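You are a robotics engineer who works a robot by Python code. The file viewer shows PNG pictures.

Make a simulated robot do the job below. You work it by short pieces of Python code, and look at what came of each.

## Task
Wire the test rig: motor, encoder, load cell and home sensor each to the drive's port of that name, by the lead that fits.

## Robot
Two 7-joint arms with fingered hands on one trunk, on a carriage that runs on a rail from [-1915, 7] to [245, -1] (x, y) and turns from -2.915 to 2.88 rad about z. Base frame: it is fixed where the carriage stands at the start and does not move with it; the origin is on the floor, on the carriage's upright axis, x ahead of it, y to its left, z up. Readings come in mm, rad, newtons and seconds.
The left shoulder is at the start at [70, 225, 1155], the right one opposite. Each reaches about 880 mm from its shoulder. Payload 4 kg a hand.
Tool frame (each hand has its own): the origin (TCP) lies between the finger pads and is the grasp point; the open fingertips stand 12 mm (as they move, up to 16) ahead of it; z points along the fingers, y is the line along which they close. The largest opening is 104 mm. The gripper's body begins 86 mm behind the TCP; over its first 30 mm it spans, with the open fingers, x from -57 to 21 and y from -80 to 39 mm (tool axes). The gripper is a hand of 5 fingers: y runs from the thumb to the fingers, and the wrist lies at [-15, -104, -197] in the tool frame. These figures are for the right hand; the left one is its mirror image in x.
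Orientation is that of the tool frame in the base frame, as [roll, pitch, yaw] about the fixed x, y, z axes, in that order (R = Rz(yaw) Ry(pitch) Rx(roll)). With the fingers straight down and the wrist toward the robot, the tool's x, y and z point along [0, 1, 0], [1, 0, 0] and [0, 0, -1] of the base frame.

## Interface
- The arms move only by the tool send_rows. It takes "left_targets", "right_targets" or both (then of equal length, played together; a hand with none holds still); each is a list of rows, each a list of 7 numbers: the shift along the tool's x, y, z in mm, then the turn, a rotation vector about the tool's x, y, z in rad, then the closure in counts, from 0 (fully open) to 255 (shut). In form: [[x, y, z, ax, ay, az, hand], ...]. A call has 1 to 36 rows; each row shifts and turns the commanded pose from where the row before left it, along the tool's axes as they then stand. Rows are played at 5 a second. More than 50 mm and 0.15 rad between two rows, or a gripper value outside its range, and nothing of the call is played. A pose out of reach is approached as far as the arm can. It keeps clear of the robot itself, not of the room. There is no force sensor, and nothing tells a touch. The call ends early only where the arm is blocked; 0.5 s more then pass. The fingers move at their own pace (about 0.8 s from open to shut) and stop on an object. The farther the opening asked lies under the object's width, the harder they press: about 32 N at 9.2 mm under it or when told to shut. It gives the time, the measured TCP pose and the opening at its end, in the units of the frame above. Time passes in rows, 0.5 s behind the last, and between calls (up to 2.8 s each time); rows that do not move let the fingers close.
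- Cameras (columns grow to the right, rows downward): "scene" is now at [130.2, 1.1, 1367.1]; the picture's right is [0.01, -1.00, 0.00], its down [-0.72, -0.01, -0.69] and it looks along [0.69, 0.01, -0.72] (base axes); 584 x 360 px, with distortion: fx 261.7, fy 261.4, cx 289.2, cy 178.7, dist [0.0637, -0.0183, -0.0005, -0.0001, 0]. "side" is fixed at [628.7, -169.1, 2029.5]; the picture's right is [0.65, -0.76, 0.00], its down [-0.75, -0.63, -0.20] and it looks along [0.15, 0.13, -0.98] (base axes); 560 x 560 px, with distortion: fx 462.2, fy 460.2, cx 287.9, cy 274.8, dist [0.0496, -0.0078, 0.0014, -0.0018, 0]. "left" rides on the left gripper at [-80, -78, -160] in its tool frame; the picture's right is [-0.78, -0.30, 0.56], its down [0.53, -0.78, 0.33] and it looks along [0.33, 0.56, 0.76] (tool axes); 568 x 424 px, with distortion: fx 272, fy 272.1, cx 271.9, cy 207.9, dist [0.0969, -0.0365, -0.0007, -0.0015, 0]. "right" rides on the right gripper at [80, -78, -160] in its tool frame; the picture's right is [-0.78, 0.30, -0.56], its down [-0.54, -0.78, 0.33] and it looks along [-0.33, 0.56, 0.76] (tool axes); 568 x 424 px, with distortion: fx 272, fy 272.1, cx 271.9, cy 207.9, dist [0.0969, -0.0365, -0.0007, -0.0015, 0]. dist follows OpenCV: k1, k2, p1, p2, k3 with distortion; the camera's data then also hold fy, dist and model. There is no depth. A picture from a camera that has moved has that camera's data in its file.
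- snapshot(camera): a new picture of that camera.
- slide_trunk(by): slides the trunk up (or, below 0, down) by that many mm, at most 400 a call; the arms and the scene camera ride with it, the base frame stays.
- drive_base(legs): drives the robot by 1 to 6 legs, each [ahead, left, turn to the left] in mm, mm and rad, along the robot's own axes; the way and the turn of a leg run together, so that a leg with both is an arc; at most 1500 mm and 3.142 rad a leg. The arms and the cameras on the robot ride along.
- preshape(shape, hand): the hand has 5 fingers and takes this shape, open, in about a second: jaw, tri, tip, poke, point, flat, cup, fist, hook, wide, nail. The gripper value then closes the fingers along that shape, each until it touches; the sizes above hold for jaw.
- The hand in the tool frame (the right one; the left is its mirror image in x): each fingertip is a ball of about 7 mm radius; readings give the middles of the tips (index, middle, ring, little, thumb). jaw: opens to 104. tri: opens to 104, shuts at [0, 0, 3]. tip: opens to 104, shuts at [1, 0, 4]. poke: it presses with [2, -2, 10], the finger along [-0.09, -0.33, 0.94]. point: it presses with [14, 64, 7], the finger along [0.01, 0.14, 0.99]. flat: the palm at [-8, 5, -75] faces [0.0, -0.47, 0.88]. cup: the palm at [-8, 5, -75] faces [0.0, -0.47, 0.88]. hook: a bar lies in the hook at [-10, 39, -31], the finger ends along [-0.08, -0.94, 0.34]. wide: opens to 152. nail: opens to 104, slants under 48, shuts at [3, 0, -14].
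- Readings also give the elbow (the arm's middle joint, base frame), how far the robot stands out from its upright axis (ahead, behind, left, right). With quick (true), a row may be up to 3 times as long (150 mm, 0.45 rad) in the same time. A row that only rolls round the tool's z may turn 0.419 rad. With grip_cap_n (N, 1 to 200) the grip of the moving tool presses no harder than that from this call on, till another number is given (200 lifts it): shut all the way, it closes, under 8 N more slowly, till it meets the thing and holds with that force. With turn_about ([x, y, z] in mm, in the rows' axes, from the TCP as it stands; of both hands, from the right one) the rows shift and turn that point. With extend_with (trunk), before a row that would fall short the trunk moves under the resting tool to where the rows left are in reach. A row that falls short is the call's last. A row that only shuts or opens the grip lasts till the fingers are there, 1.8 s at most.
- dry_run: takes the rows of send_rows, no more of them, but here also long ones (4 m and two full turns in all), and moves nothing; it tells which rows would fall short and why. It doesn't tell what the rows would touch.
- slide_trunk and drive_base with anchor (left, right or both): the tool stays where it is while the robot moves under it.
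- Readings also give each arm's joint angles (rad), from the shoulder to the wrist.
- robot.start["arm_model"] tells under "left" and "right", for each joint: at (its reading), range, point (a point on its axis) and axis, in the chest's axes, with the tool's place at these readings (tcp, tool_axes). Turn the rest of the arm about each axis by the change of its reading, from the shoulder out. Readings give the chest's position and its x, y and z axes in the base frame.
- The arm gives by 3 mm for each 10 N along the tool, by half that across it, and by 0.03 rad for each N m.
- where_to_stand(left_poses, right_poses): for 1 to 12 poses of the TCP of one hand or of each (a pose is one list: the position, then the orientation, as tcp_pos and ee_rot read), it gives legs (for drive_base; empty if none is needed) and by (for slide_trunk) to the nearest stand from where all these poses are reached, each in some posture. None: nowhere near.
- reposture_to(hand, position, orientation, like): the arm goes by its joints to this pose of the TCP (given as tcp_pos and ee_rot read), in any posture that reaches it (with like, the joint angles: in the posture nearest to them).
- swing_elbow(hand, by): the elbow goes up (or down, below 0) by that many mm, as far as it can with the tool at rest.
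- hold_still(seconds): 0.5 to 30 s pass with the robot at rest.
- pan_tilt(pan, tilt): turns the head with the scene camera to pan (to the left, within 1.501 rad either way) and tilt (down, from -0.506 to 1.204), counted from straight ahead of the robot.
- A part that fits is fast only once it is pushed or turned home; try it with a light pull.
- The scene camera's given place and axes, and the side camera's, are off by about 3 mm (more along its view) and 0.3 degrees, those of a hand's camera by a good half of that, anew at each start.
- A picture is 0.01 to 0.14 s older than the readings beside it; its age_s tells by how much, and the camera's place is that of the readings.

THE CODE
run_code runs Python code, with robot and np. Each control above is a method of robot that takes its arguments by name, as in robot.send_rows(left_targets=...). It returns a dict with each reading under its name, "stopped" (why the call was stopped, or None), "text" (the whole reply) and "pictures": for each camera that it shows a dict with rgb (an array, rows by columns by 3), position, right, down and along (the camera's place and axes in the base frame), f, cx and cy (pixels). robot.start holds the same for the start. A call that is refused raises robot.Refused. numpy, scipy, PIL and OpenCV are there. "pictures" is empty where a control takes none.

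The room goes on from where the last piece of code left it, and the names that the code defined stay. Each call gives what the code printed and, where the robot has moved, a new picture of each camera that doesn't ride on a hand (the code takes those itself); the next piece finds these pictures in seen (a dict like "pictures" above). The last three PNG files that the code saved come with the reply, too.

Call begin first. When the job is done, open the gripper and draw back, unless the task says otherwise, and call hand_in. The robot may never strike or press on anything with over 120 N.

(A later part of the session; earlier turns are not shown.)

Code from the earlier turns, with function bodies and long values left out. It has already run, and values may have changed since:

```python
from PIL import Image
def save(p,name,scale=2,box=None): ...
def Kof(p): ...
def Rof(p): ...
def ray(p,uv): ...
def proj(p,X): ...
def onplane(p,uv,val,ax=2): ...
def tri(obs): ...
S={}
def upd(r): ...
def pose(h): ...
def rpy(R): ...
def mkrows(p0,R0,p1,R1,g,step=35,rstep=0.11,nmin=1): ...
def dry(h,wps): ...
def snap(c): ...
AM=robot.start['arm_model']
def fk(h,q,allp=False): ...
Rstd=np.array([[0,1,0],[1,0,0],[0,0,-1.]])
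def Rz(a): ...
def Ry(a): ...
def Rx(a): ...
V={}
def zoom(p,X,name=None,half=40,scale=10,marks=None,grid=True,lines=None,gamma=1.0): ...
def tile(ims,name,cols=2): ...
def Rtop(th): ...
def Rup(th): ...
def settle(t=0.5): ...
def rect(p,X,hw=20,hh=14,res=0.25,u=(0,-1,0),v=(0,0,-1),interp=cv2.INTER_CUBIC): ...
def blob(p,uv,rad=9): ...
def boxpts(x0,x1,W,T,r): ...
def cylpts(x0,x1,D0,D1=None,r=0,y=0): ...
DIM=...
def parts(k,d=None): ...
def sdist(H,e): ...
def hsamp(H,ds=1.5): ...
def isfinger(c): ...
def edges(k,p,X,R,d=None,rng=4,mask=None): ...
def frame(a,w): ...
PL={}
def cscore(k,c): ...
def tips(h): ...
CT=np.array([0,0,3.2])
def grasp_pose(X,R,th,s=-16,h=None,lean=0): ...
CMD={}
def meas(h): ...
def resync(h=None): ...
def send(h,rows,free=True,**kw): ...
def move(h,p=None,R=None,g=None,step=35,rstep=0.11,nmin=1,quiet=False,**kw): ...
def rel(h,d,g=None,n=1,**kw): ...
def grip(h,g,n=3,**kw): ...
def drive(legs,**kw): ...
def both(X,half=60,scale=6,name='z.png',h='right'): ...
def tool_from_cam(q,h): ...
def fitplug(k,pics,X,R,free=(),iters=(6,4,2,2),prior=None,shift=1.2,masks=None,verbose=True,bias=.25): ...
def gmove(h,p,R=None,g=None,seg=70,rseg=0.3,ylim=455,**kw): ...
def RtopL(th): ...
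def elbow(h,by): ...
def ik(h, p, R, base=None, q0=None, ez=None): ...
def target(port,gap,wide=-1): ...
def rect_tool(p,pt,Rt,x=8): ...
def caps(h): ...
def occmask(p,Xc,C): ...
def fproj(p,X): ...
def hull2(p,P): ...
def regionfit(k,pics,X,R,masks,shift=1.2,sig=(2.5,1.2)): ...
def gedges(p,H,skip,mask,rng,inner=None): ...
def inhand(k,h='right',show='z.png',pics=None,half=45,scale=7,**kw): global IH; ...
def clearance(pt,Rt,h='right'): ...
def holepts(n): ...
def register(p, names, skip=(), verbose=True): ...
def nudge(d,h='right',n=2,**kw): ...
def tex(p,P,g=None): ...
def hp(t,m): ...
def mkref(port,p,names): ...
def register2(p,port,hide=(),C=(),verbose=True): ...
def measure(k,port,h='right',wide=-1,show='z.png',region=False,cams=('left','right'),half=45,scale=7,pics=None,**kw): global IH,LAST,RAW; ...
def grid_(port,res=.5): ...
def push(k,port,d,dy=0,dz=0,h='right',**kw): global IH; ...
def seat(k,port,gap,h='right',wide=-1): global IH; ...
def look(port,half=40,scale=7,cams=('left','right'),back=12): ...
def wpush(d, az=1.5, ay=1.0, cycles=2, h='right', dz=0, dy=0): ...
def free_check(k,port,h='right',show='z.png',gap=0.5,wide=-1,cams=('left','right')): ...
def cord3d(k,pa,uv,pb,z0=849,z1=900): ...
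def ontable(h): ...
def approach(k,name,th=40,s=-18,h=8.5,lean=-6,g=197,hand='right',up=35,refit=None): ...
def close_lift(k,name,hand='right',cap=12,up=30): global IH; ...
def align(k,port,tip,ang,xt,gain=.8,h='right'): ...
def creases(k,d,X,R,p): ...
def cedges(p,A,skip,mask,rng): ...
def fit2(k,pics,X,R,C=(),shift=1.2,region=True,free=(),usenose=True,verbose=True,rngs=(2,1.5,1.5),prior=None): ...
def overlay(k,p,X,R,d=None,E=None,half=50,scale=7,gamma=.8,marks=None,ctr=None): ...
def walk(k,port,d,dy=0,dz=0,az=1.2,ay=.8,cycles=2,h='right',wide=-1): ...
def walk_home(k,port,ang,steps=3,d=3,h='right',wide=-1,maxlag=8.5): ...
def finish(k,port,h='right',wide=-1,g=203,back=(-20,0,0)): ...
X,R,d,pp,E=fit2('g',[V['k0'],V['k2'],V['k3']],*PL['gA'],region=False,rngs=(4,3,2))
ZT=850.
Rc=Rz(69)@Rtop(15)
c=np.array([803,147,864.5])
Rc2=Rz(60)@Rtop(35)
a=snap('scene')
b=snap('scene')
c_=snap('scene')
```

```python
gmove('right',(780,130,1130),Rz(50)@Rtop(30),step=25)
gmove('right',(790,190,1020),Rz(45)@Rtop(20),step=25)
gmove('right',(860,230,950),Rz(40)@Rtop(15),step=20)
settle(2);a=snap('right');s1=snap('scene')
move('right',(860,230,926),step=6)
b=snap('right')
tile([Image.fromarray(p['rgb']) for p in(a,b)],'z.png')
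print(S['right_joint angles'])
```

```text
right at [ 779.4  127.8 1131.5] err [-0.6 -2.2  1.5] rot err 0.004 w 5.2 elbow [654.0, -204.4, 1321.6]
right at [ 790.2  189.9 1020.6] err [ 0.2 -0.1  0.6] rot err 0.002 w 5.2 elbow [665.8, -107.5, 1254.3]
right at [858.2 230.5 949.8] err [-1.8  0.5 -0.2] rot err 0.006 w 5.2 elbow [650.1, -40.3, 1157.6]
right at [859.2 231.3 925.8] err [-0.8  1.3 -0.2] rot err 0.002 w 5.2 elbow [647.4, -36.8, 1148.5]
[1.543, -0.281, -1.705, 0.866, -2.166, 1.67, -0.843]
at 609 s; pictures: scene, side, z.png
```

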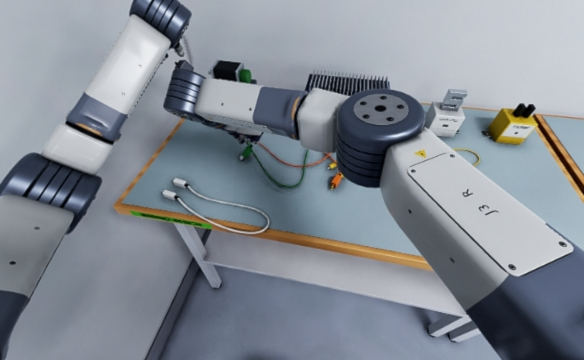

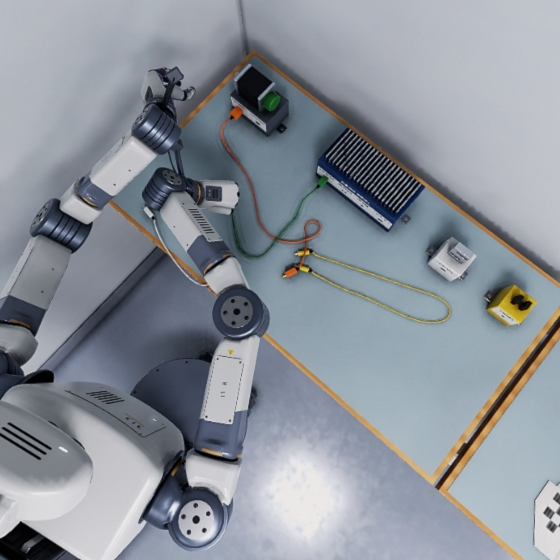

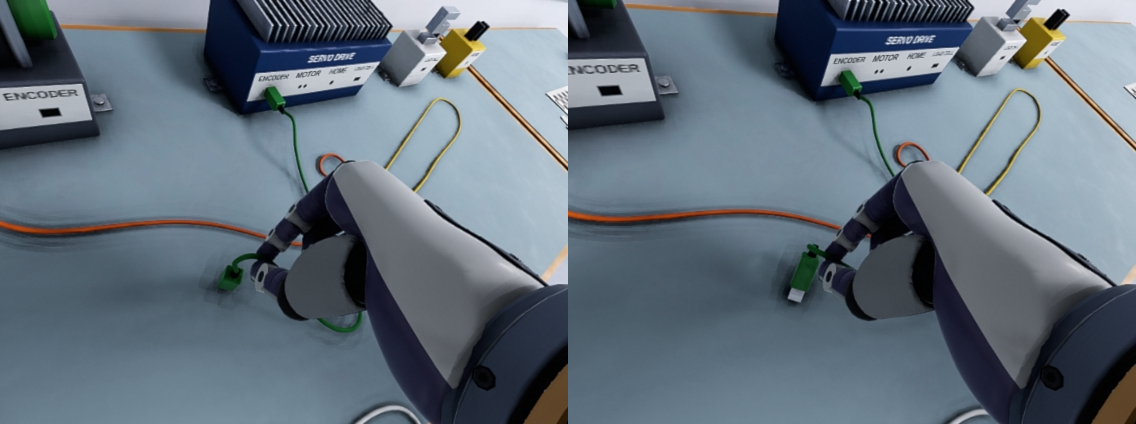

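```python
move('right',(865,250,965),step=8);settle(2)
a=snap('right');u=np.array([np.cos(np.radians(40)),np.sin(np.radians(40)),0])
ims=[zoom(a,(235,275),half=45,scale=5,gamma=.7)]
p=np.array([865,250,965.])
for d,z in((0,950),(18,944),(36,930),(52,910),(64,885)):
    move('right',p*[1,1,0]-u*d+[0,0,z],step=4,quiet=True);ims.append(zoom(snap('right'),(220,270),half=45,scale=5,gamma=.7))
tile(ims,'z.png',3)
```

```text
t: 609.6
left_tcp_pos: [959.7, 420.6, 1079.8]
left_ee_rot: [3.14, 0.786, -3.136]
left_width: 22.2
left_shape: tri
left_fingertips: [[-8.5, 17.9, 4.3], [9.7, 18.3, 4.5], [25.5, -6.6, -54.9], [36.2, -8.8, -61.9], [0.3, -20.9, 3.2]]
left_joint angles: [1.185, 0.384, -0.677, 1.306, 0.059, -1.611, 1.953]
left_elbow: [547.6, 404.3, 1054.7]
right_tcp_pos: [861.1, 237.1, 939.1]
right_ee_rot: [-3.141, -0.262, 0.699]
right_width: 5.2
right_shape: tip
right_fingertips: [[1.7, 6.2, 3.1], [-7.8, -2.4, -58.3], [-24.7, -5.1, -66.1], [-36.7, -6.3, -70.6], [-0.2, -6.1, 2.7]]
right_joint angles: [1.564, -0.311, -1.693, 0.817, -2.154, 1.674, -0.874]
right_elbow: [645.1, -27.7, 1154.6]
right hand out of reach, approached as far as the arm can: row 3 (row 3: the arm would meet the other arm; short by 7.0 mm and 0.0 rad)
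right joints allow a turn about the tool's z of: [0.0, -1.92]
trunk travel left (down, up): [-650.0, 290.0]
robot x, y, heading: [242.2, -0.8, 0.186]
stands out: [807.0, 2359.0, 581.0, 294.0]
chest position: [243.6, -1.1, 1159.4]
chest axes: [[0.9821, 0.1885, 0.0], [-0.1885, 0.9821, 0.0], [0.0, 0.0, 1.0]]
head pan, tilt: [-0.002, 0.85]
right at [861.1 237.1 939.1] err [ -3.9 -12.9 -25.9] rot err 0.001 w 5.2 elbow [645.1, -27.7, 1154.6]
t: 612.1
left_tcp_pos: [959.6, 420.5, 1079.9]
left_ee_rot: [3.14, 0.786, -3.136]
left_width: 22.2
left_shape: tri
left_fingertips: [[-8.5, 17.9, 4.3], [9.7, 18.3, 4.5], [25.5, -6.6, -54.9], [36.2, -8.8, -61.9], [0.3, -20.9, 3.2]]
left_joint angles: [1.185, 0.384, -0.677, 1.306, 0.059, -1.611, 1.953]
left_elbow: [547.6, 404.3, 1054.7]
right_tcp_pos: [861.6, 238.1, 940.1]
right_ee_rot: [-3.138, -0.261, 0.7]
right_width: 5.2
right_shape: tip
right_fingertips: [[1.7, 6.2, 3.1], [-7.8, -2.4, -58.3], [-24.7, -5.1, -66.1], [-36.7, -6.3, -70.6], [-0.2, -6.1, 2.7]]
right_joint angles: [1.564, -0.312, -1.693, 0.812, -2.152, 1.674, -0.876]
right_elbow: [643.7, -26.5, 1154.2]
right hand out of reach, approached as far as the arm can: row 2 (row 2: the arm would meet the other arm; short by 3.0 mm and 0.0 rad)
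right joints allow a turn about the tool's z of: [0.0, -1.92]
trunk travel left (down, up): [-650.0, 290.0]
robot x, y, heading: [242.2, -0.8, 0.186]
stands out: [807.0, 2359.0, 581.0, 294.0]
chest position: [243.6, -1.1, 1159.4]
chest axes: [[0.9821, 0.1885, 0.0], [-0.1885, 0.9821, 0.0], [0.0, 0.0, 1.0]]
head pan, tilt: [-0.002, 0.85]
t: 612.4
left_tcp_pos: [959.6, 420.5, 1079.9]
left_ee_rot: [3.14, 0.786, -3.136]
left_width: 22.2
left_shape: tri
left_fingertips: [[-8.5, 17.9, 4.3], [9.7, 18.3, 4.5], [25.5, -6.6, -54.9], [36.2, -8.8, -61.9], [0.3, -20.9, 3.2]]
left_joint angles: [1.185, 0.384, -0.677, 1.306, 0.059, -1.611, 1.953]
left_elbow: [547.6, 404.3, 1054.7]
right_tcp_pos: [861.6, 238.1, 940.2]
right_ee_rot: [-3.138, -0.261, 0.7]
right_width: 5.2
right_shape: tip
right_fingertips: [[1.7, 6.2, 3.1], [-7.8, -2.4, -58.3], [-24.7, -5.1, -66.1], [-36.7, -6.3, -70.6], [-0.2, -6.1, 2.7]]
right_joint angles: [1.564, -0.314, -1.693, 0.812, -2.152, 1.674, -0.876]
right_elbow: [641.1, -24.9, 1155.1]
right hand out of reach, approached as far as the arm can: row 1 (row 1: the arm would meet the other arm; short by 4.0 mm and 0.0 rad)
right joints allow a turn about the tool's z of: [0.0, -1.92]
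trunk travel left (down, up): [-650.0, 290.0]
robot x, y, heading: [242.2, -0.8, 0.186]
stands out: [807.0, 2359.0, 581.0, 294.0]
chest position: [243.6, -1.1, 1159.4]
chest axes: [[0.9821, 0.1885, 0.0], [-0.1885, 0.9821, 0.0], [0.0, 0.0, 1.0]]
head pan, tilt: [-0.002, 0.85]
at 618 s; pictures: scene, side, z.png
```

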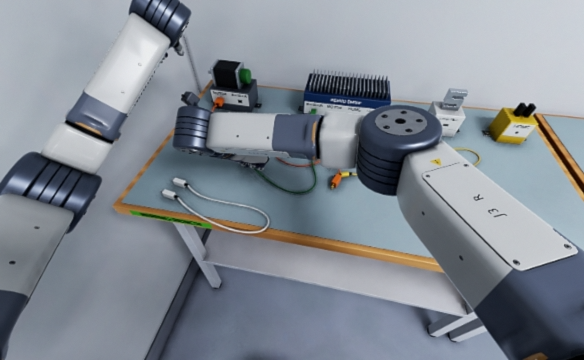

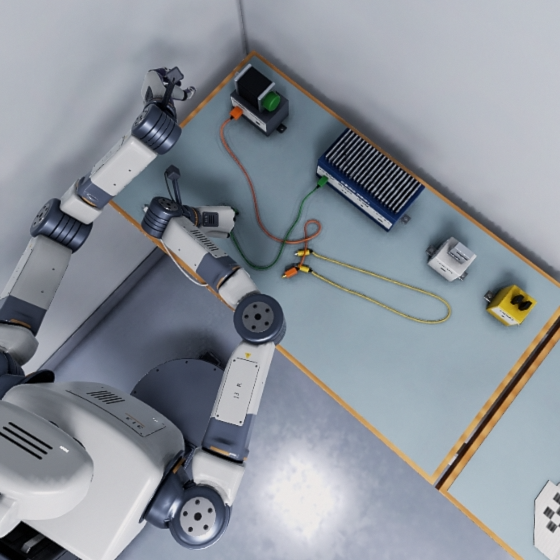

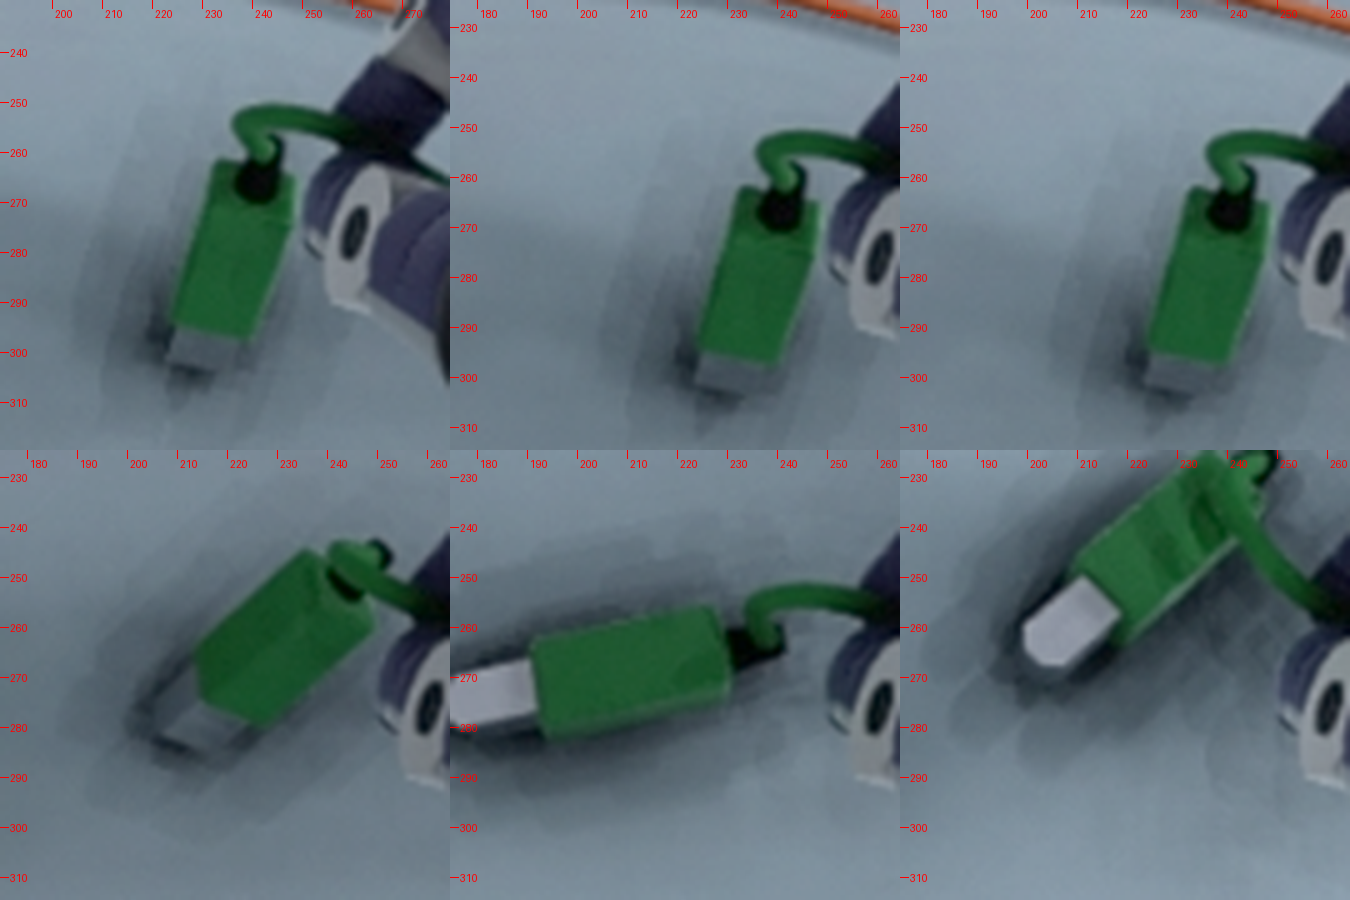

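```python
p=CMD['right'][0].copy();u=np.array([.45,.89,0]);ims=[]
for d,z in((20,882),(40,876),(60,868)):
    move('right',p*[1,1,0]-u*d+[0,0,z],step=4,quiet=True);ims.append(zoom(snap('right'),(215,255),half=55,scale=4,gamma=.7))
grip('right',212,n=4)
rel('right',(0,0,55),step=12);settle()
V['l0']=snap('right');ims.append(zoom(V['l0'],(215,275),half=55,scale=4,gamma=.7))
tile(ims,'z.png',4)
gmove('right',(830,-80,960),Rz(100)@Rtop(10),g=197)
settle();V['m0']=snap('right');save(V['m0'],'z2.png',2)
```

```text
right width 19.4 tips [-0.3, 16.3, 3.4] [-9.1, -3.7, -48.3] [0.6, -17.4, 2.9]
right at [789.6 156.7 922.8] err [ 0.8   1.14 -0.4 ] rot err 0.001 w 19.4 elbow [685.8, -121.4, 1159.0]
right at [829.8 -79.1 959.9] err [-0.2  0.9 -0.1] rot err 0.005 w 23.7 elbow [604.6, -436.5, 1192.0]
at 631 s; pictures: scene, side, z.png, z2.png
```

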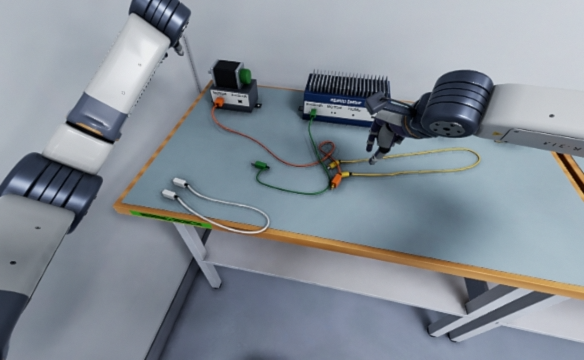

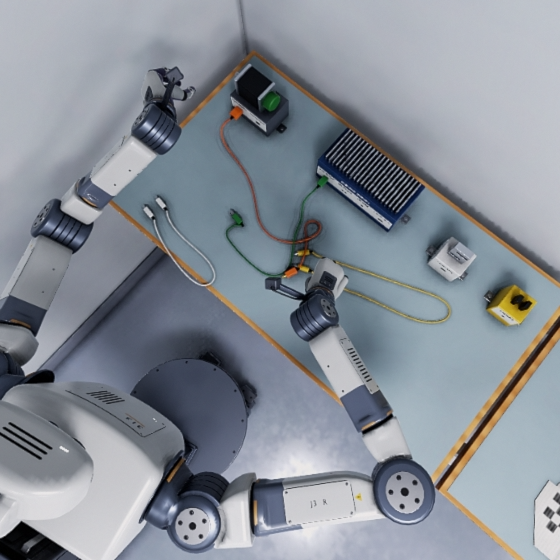

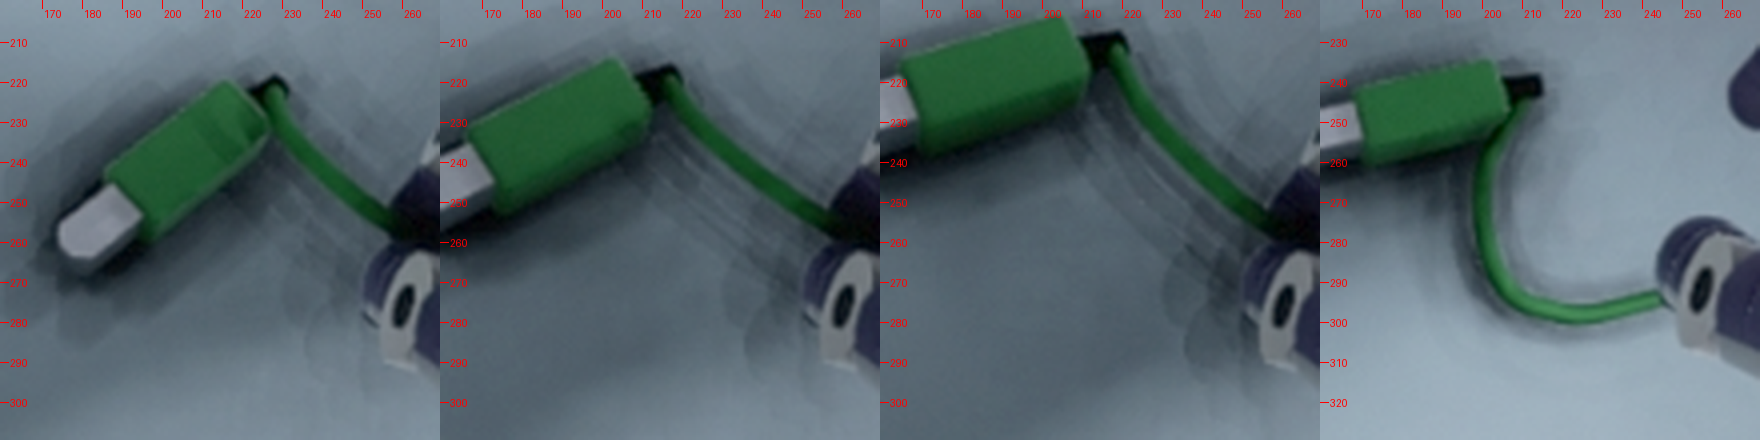

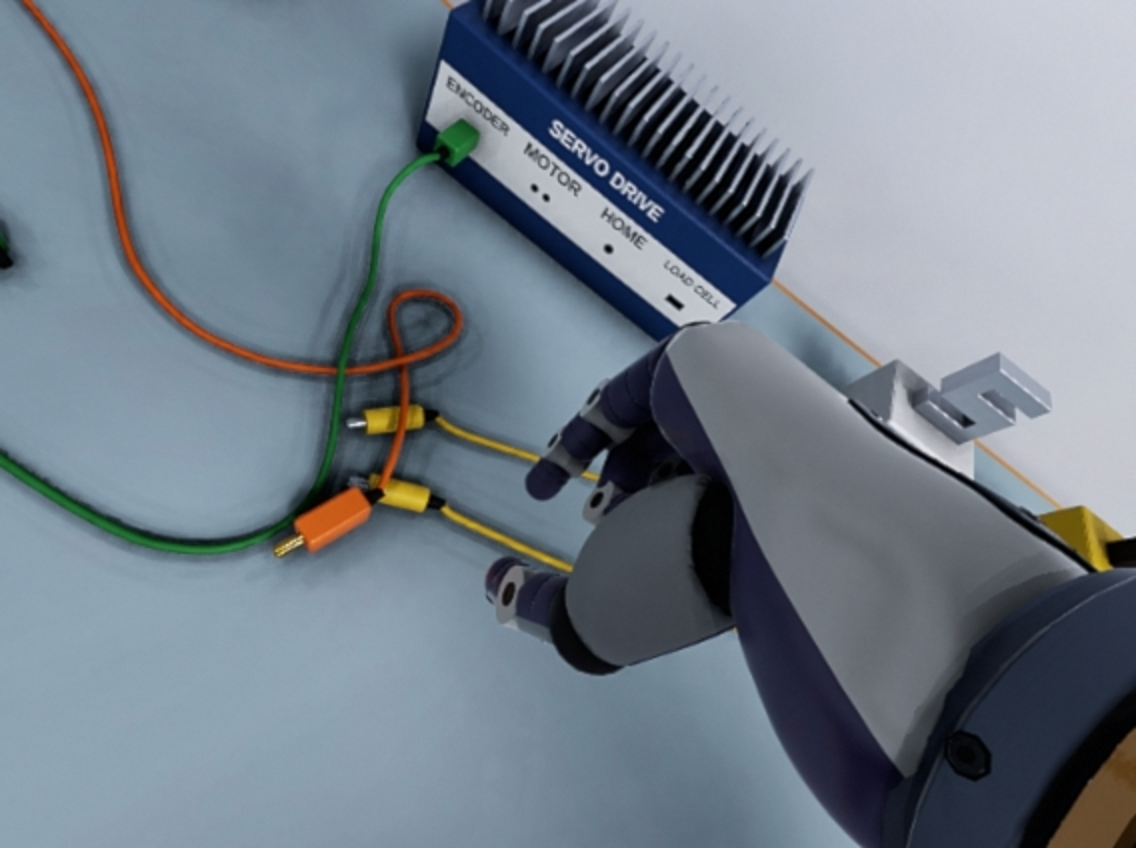

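```python
V['s']=snap('side');V['c']=snap('scene');V['r']=snap('right')
save(V['s'],'a.png',3,box=(130,20,560,330));save(V['c'],'b.png',2.2);save(V['r'],'c.png',2)
print(PL, DIM)
```

```text
{'wA': (array([707.6 , 387.12, 859.74]), array([[ 0.17, -0.  ,  0.99],
       [ 0.99,  0.  , -0.17],
       [-0.  ,  1.  ,  0.  ]])), 'oB': (array([770.02, -59.93, 860.29]), array([[-0.06, -0.01,  1.  ],
       [ 1.  , -0.03,  0.06],
       [ 0.02,  1.  ,  0.01]])), 'gA': (array([818.91, 174.81, 857.87]), array([[-0.84,  0.54,  0.02],
       [ 0.54,  0.84,  0.02],
       [-0.01,  0.03, -1.  ]])), 'yB': (array([835.43, -42.01, 858.52]), array([[-0.5 ,  0.07,  0.87],
       [ 0.87,  0.05,  0.49],
       [-0.01,  1.  , -0.08]])), 'oA': (array([720.4 , -31.81, 861.22]), array([[ 0.05,  0.  ,  1.  ],
       [ 1.  , -0.01, -0.05],
       [ 0.01,  1.  , -0.  ]])), 'gB': (array([ 940.79, -189.76,  856.73]), array([[ 0.99, -0.03, -0.16],
       [-0.16,  0.07, -0.98],
       [ 0.04,  1.  ,  0.06]]))} {'o': {'L': 30, 'W': 22, 'T': 14, 'nl': 12, 'nw': 4, 'nt': 4}, 'g': {'L': 29.3, 'W': 16, 'T': 13, 'nl': 13, 'nw': 11.8, 'nt': 8}, 'w': {'L': 28, 'W': 16, 'T': 11, 'nl': 9, 'nw': 12, 'nt': 4.5}, 'y': {'L': 30, 'W': 13, 'T': 13, 'nl': 9.5, 'nw': 5.5, 'nt': 6}}
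at 631 s; pictures: a.png, b.png, c.png
```

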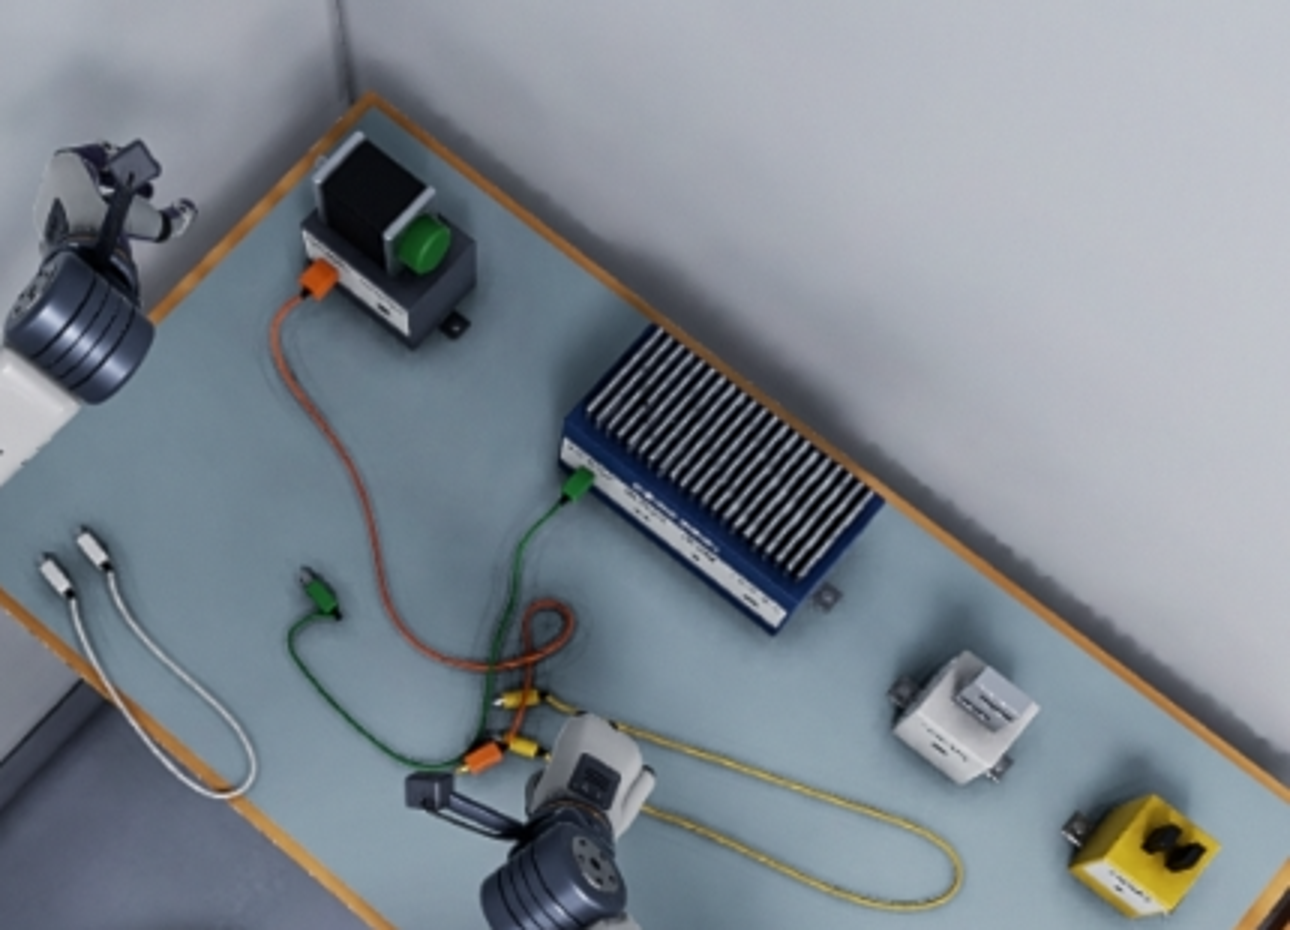

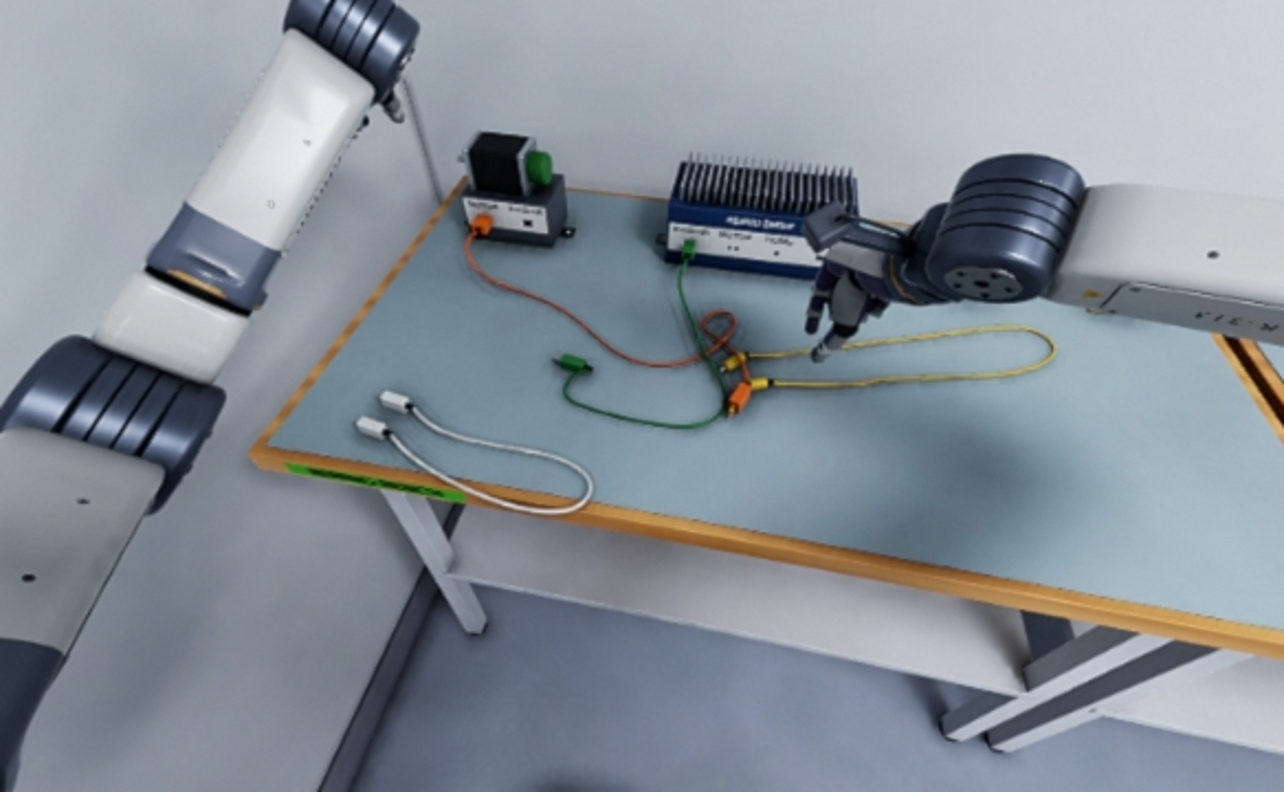

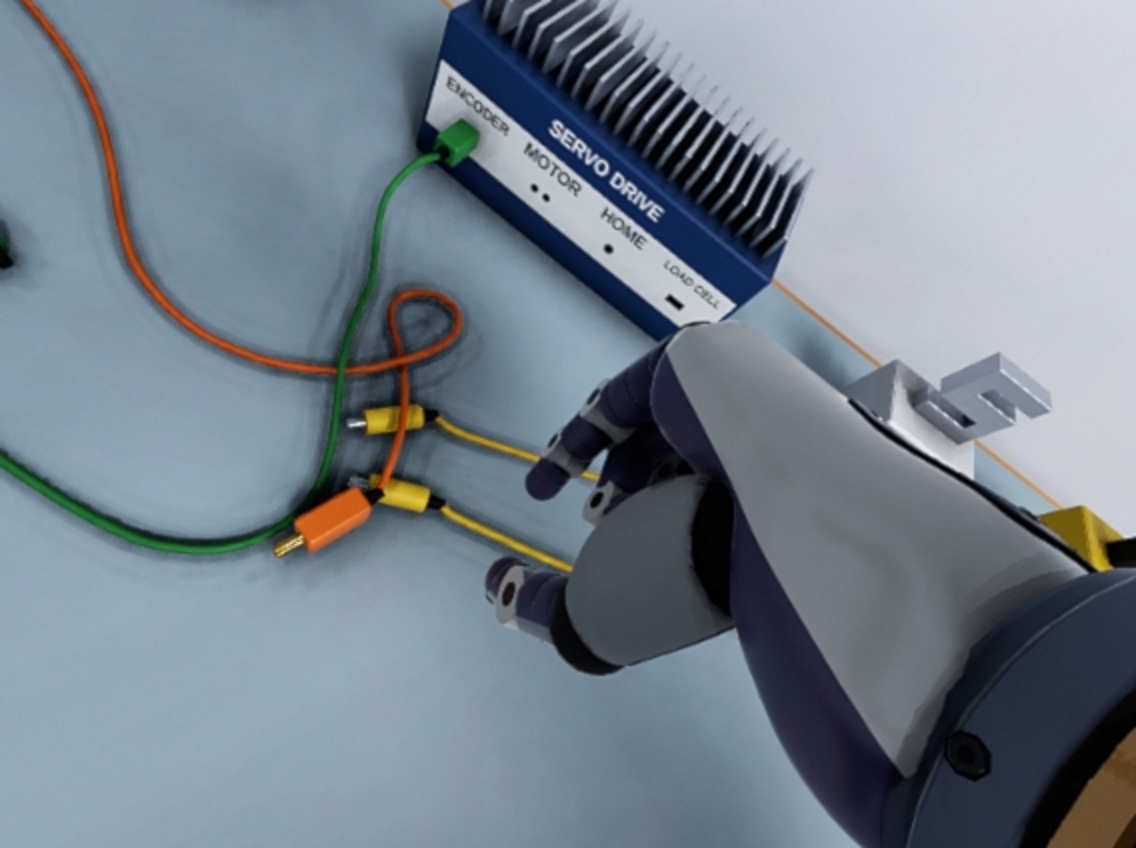

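```python
p=V['r']
a=onplane(p,(151,265),ZT+11);b=onplane(p,(184,251),ZT+11);print(a,b)
ax=(a-b)/np.linalg.norm(a-b);R=frame(ax,np.array([0,0,1.]))
X,R,d,pp,E=fit2('o',[p],a,R,caps('right'),prior=ontable(11))
PL['oB']=(X,R);print(np.degrees(np.arctan2(R[1,0],R[0,0])),R)
overlay('o',pp[0],X,R,d,E[0],half=50,scale=9).save('z.png')
print(S['right_joint angles'],AM['right']['range'])
for yaw in (158,60,40):
  for th in (-30,-15,0,15,35):
    Rg=Rz(yaw)@Rtop(th);q,e,el,w=ik('right',np.array([820,-20,868.]),Rg)
    print(yaw,th,'err %.1f'%e,q.round(2),el.round(0),'clear %.1f'%clearance(np.array([820,-20,864.])-Rg@CT,Rg))
```

```text
[807.43 -11.1  861.  ] [834.49 -25.95 861.  ]
o X [805.12 -12.26 860.19] axis [-0.92  0.38 -0.05] wide [-0.03  0.05  1.  ] {} n [[64, 10, 1]] bias [-0.38] sh [0.49]
157.79384959901367 [[-0.92 -0.03  0.38]
 [ 0.38  0.05  0.92]
 [-0.05  1.   -0.03]]
[1.761, 0.974, -1.82, 2.023, -2.075, 1.026, -1.843] [[-1.15192, 2.96706], [-0.40143, 2.56563], [-2.56563, 2.56563], [0.03491, 2.51327], [-2.86234, 2.86234], [-2.00713, 2.00713], [-3.00197, 3.00197]]
158 -30 err 0.0 [ 1.72  0.73 -2.11  2.02 -2.59  0.77 -2.47] [ 654. -370. 1186.] clear 26.3
158 -15 err 0.0 [ 1.74  0.77 -2.08  1.9  -2.1   0.58 -2.77] [ 648. -380. 1190.] clear 27.7
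158 0 err 15.2 [ 1.92  0.66 -2.35  1.8  -1.57  0.33 -2.98] [ 652. -354. 1240.] clear 28.2
158 15 err 46.6 [ 1.59  0.81 -1.88  1.76 -1.57  0.63 -2.98] [ 643. -390. 1157.] clear 27.7
158 35 err 74.0 [ 0.99  0.73 -1.02  1.6  -1.57  1.16 -2.98] [ 618. -377. 1022.] clear 25.6
60 -30 err 0.0 [ 1.62  0.16 -1.99  1.38 -1.92  1.84 -1.39] [ 694. -181. 1166.] clear 26.3
60 -15 err 0.0 [ 1.64  0.31 -1.95  1.6  -2.01  1.71 -1.19] [ 694. -232. 1173.] clear 27.7
60 0 err 0.0 [ 1.6   0.47 -1.89  1.8  -2.18  1.6  -1.02] [ 687. -285. 1161.] clear 28.2
60 15 err 0.0 [ 1.5   0.62 -1.81  1.96 -2.41  1.5  -0.87] [ 670. -334. 1133.] clear 27.7
60 35 err 0.0 [ 1.29  0.8  -1.69  2.09 -2.79  1.33 -0.68] [ 634. -389. 1085.] clear 25.6
40 -30 err 0.0 [ 1.57  0.1  -1.94  1.15 -1.78  1.96 -1.25] [ 692. -161. 1149.] clear 26.3
40 -15 err 0.0 [ 1.62  0.24 -1.93  1.43 -1.85  1.82 -0.99] [ 695. -208. 1166.] clear 27.7
40 0 err 0.0 [ 1.6   0.37 -1.89  1.66 -2.02  1.73 -0.76] [ 693. -252. 1162.] clear 28.2
40 15 err 0.0 [ 1.51  0.49 -1.81  1.86 -2.28  1.71 -0.57] [ 684. -292. 1134.] clear 27.7
40 35 err 0.0 [ 1.3   0.62 -1.71  2.04 -2.72  1.68 -0.39] [ 661. -336. 1078.] clear 25.6
at 631 s; pictures: z.png
```

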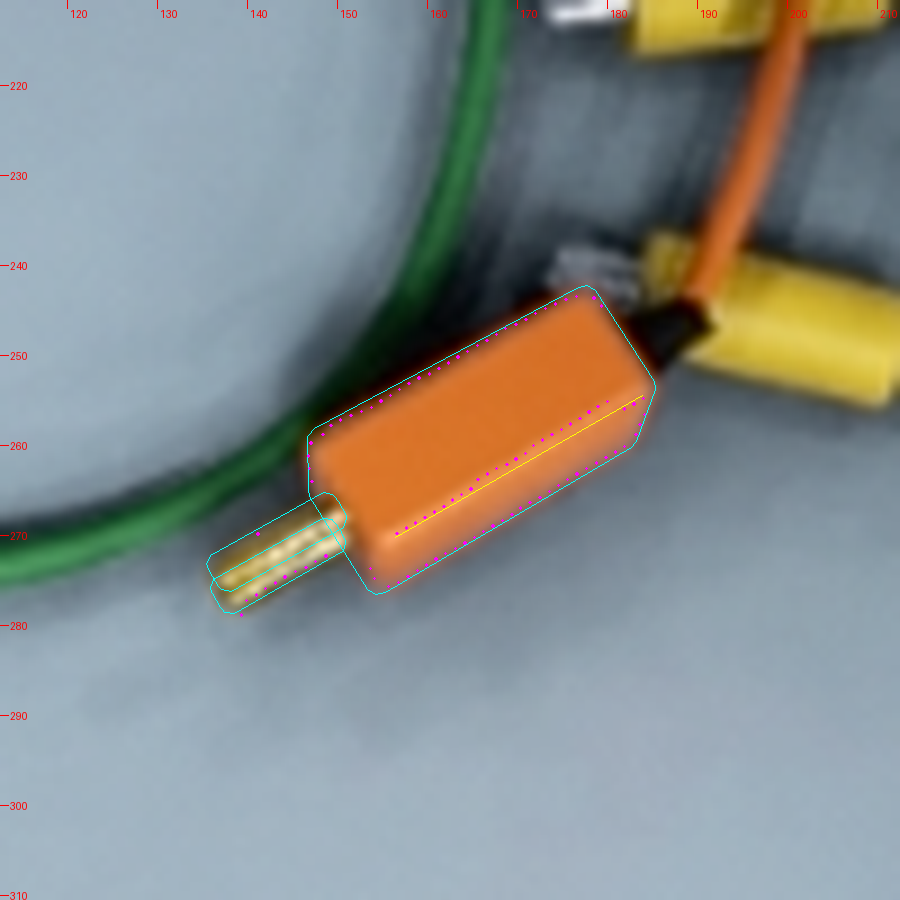

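```python
X,R=PL['oB']
pg,Rg=grasp_pose(X,R,-15,-14,ZT+14.5,-6);print(pg,clearance(pg,Rg))
gmove('right',pg+[0,0,60],Rg,g=197,rseg=.2);print(S['right_joint angles'])
settle();q=snap('right');V['o1']=q
X,R,d,pp,E=fit2('o',[V['r'],q],X,R,caps('right'),prior=ontable(11));PL['oB']=(X,R)
tile([overlay('o',p,X,R,d,e,half=50,scale=7) for p,e in zip(pp,E)],'z.png');save(q,'c.png',2)
```

```text
[817.18 -17.53 867.57] 30.858748291314555
right at [817.5 -17.6 929.5] err [ 0.32 -0.07  1.93] rot err 0.005 w 23.7 elbow [629.4, -407.6, 1201.5]
[1.796, 0.862, -1.997, 1.988, -2.046, 0.59, -2.801]
o X [806.59 -12.47 860.83] axis [-0.92  0.38 -0.06] wide [-0.05  0.05  1.  ] {} n [[56, 10, 1], [72, 8, 5]] bias [-0.38 -0.38] sh [1.72 1.66]
at 636 s; pictures: scene, side, z.png, c.png
```

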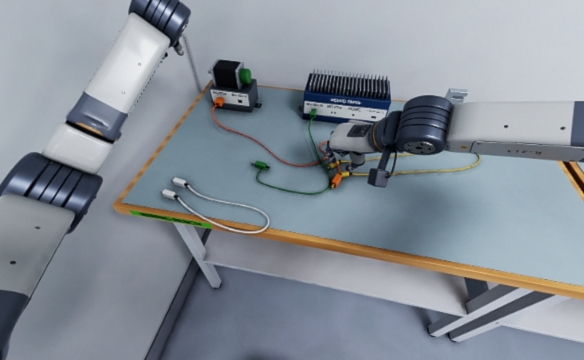

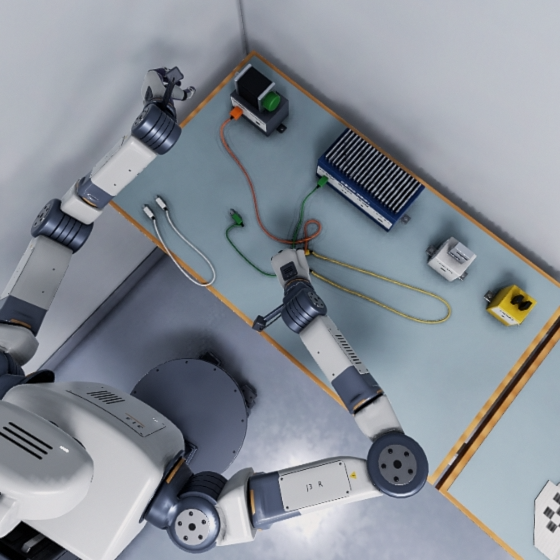

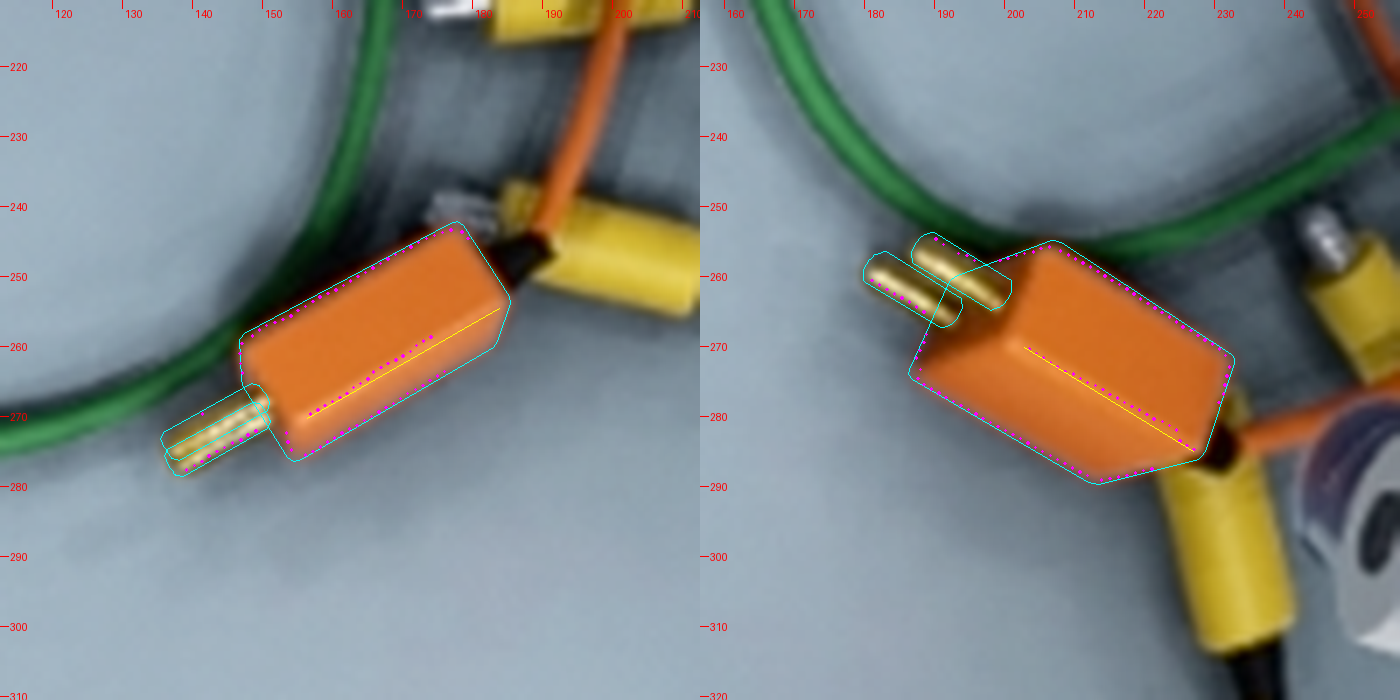

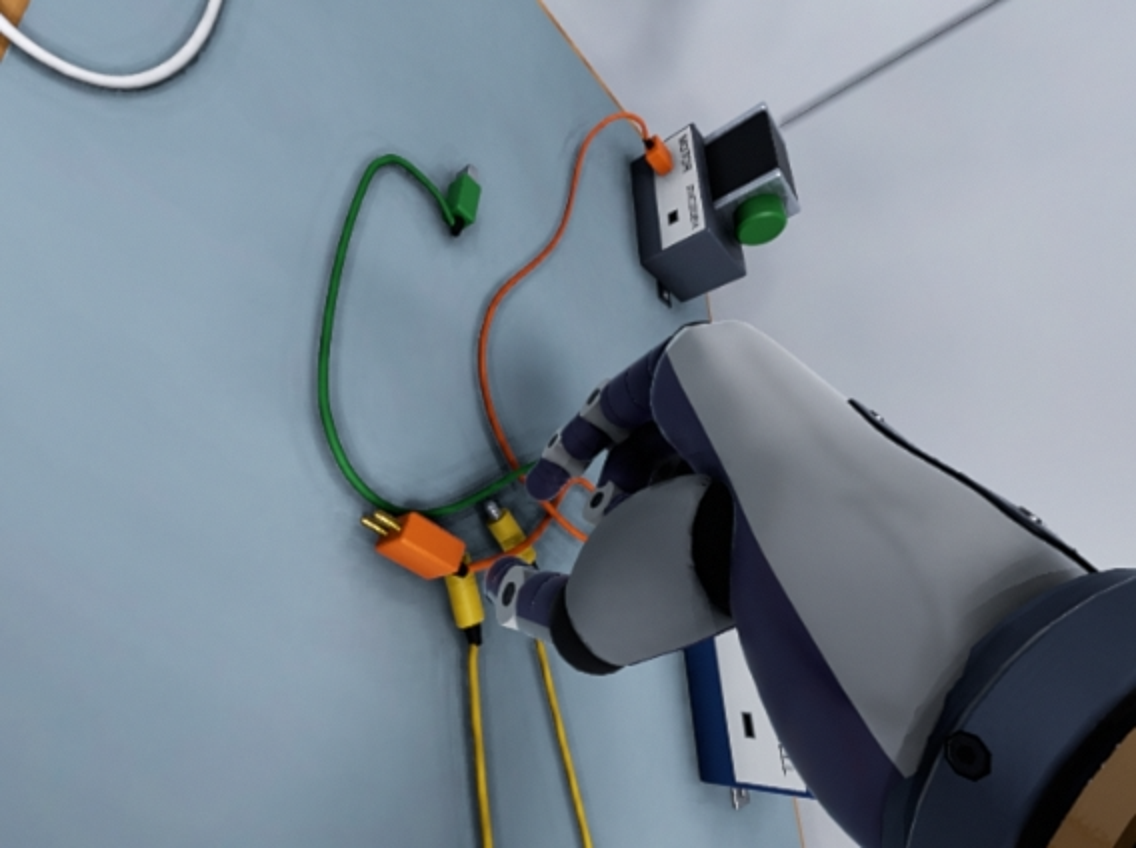

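```python
im=approach('o','oB',th=-15,s=-14,h=14.5,lean=-6,g=197)
X,R,pp,ims=close_lift('o','oB',cap=10,up=30)
tile([im]+ims,'z.png');save(snap('right'),'c.png',2)
```

```text
right at [818.2 -18.7 902.2] err [-0.42 -0.93 -0.37] rot err 0.007 w 23.7 elbow [631.2, -403.7, 1184.5]
[1.726, 0.855, -1.993, 1.97, -2.138, 0.572, -2.751]
right at [819.6 -17.8 875.5] err [ 0.98 -0.03 -0.07] rot err 0.007 w 23.7 elbow [634.6, -398.5, 1170.5]
right at [819.7 -17.4 867.9] err [1.08 0.37 0.33] rot err 0.004 w 23.7 elbow [635.3, -399.2, 1166.7]
tips in plug frame [[-15.28   4.86  19.1 ]
 [-15.51   0.46 -19.66]] heights [16.08 12.83]
right width 7.9 tips [0.7, 11.2, 4.2] [-8.0, -2.6, -54.1] [0.2, -13.3, 2.6]
right at [819.  -18.1 897.9] err [ 0.38 -0.33  0.33] rot err 0.004 w 7.9 elbow [632.6, -404.5, 1182.3]
o X [806.54 -13.38 893.86] axis [-0.88  0.46 -0.11] wide [-0.11  0.01  0.99] {} n [[36, 9, 5]] bias [0.2] sh [2.43]
in hand [13.46 -0.89  0.23] axis [ 0.99  0.08 -0.15] wide [-0.15  0.07 -0.99] tips [0.7, 11.2, 4.2] [0.2, -13.3, 2.6]
at 642 s; pictures: scene, side, z.png, c.png
```

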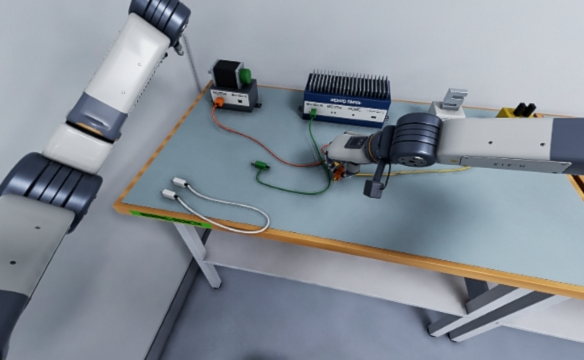

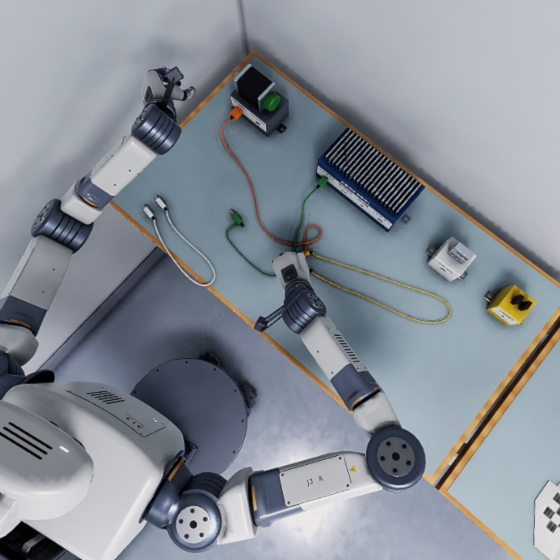

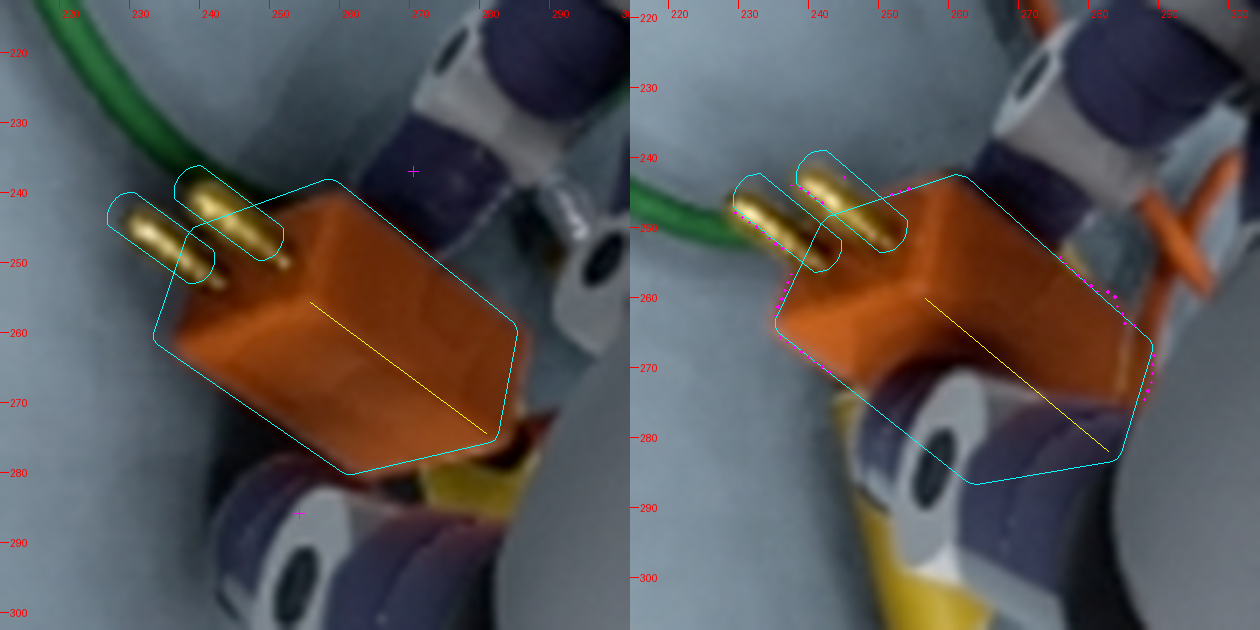

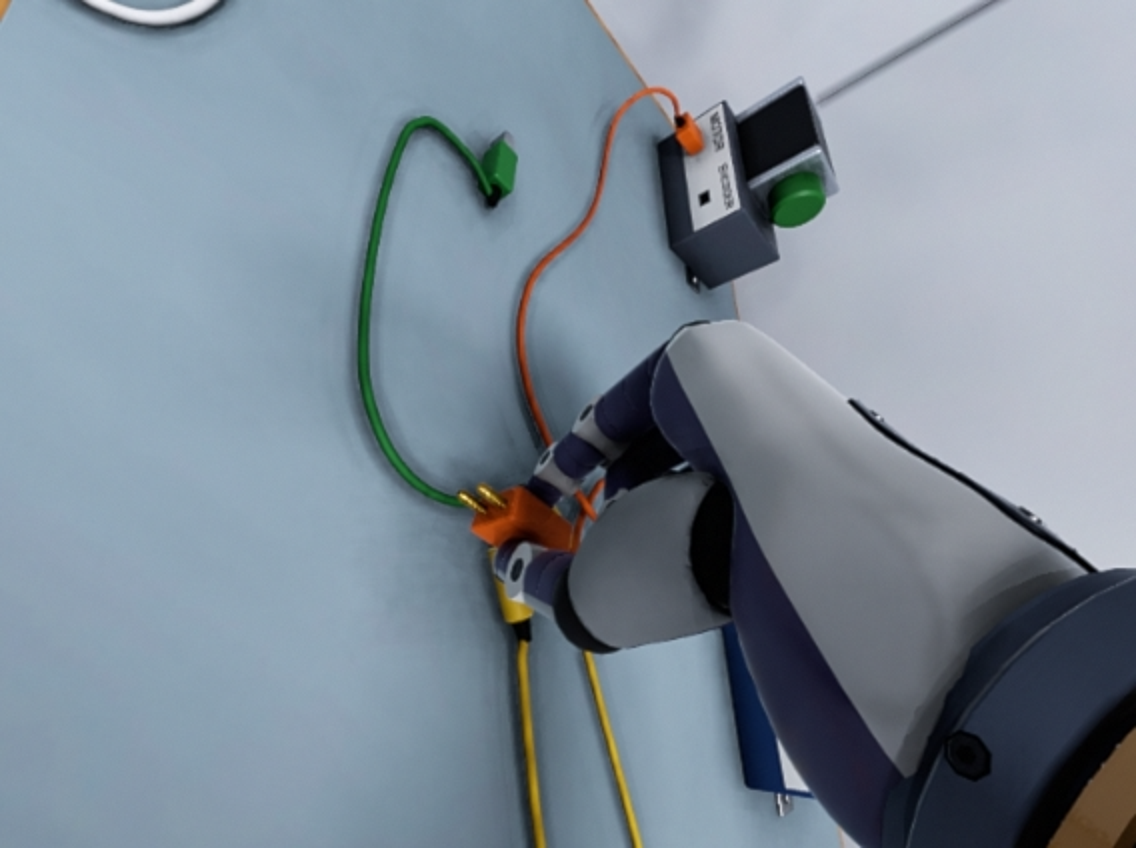

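```python
Ro=Rz(-65)@Ry(-30)@Rstd
print(dry('left',[930,230,1010],Ro) if False else '')
gmove('left',[930,260,1030],Ro,rseg=.25)
rel('right',(0,0,50),step=15)
settle();V['l']=snap('left');save(V['l'],'a.png',2)
```

```text
Traceback (most recent call last):
  File "code91", line 3, in <module>
    gmove('left',[930,260,1030],Ro,rseg=.25)
    ~~~~~^^^^^^^^^^^^^^^^^^^^^^^^^^^^^^^^^^^
  File "code24", line 12, in gmove
    if h=='left' and e[1]>ylim: raise RuntimeError('elbow near wall %s'%e)
                                ^^^^^^^^^^^^^^^^^^^^^^^^^^^^^^^^^^^^^^^^^^
RuntimeError: elbow near wall [481.1, 464.2, 1020.4]
at 645 s; pictures: scene, side
```

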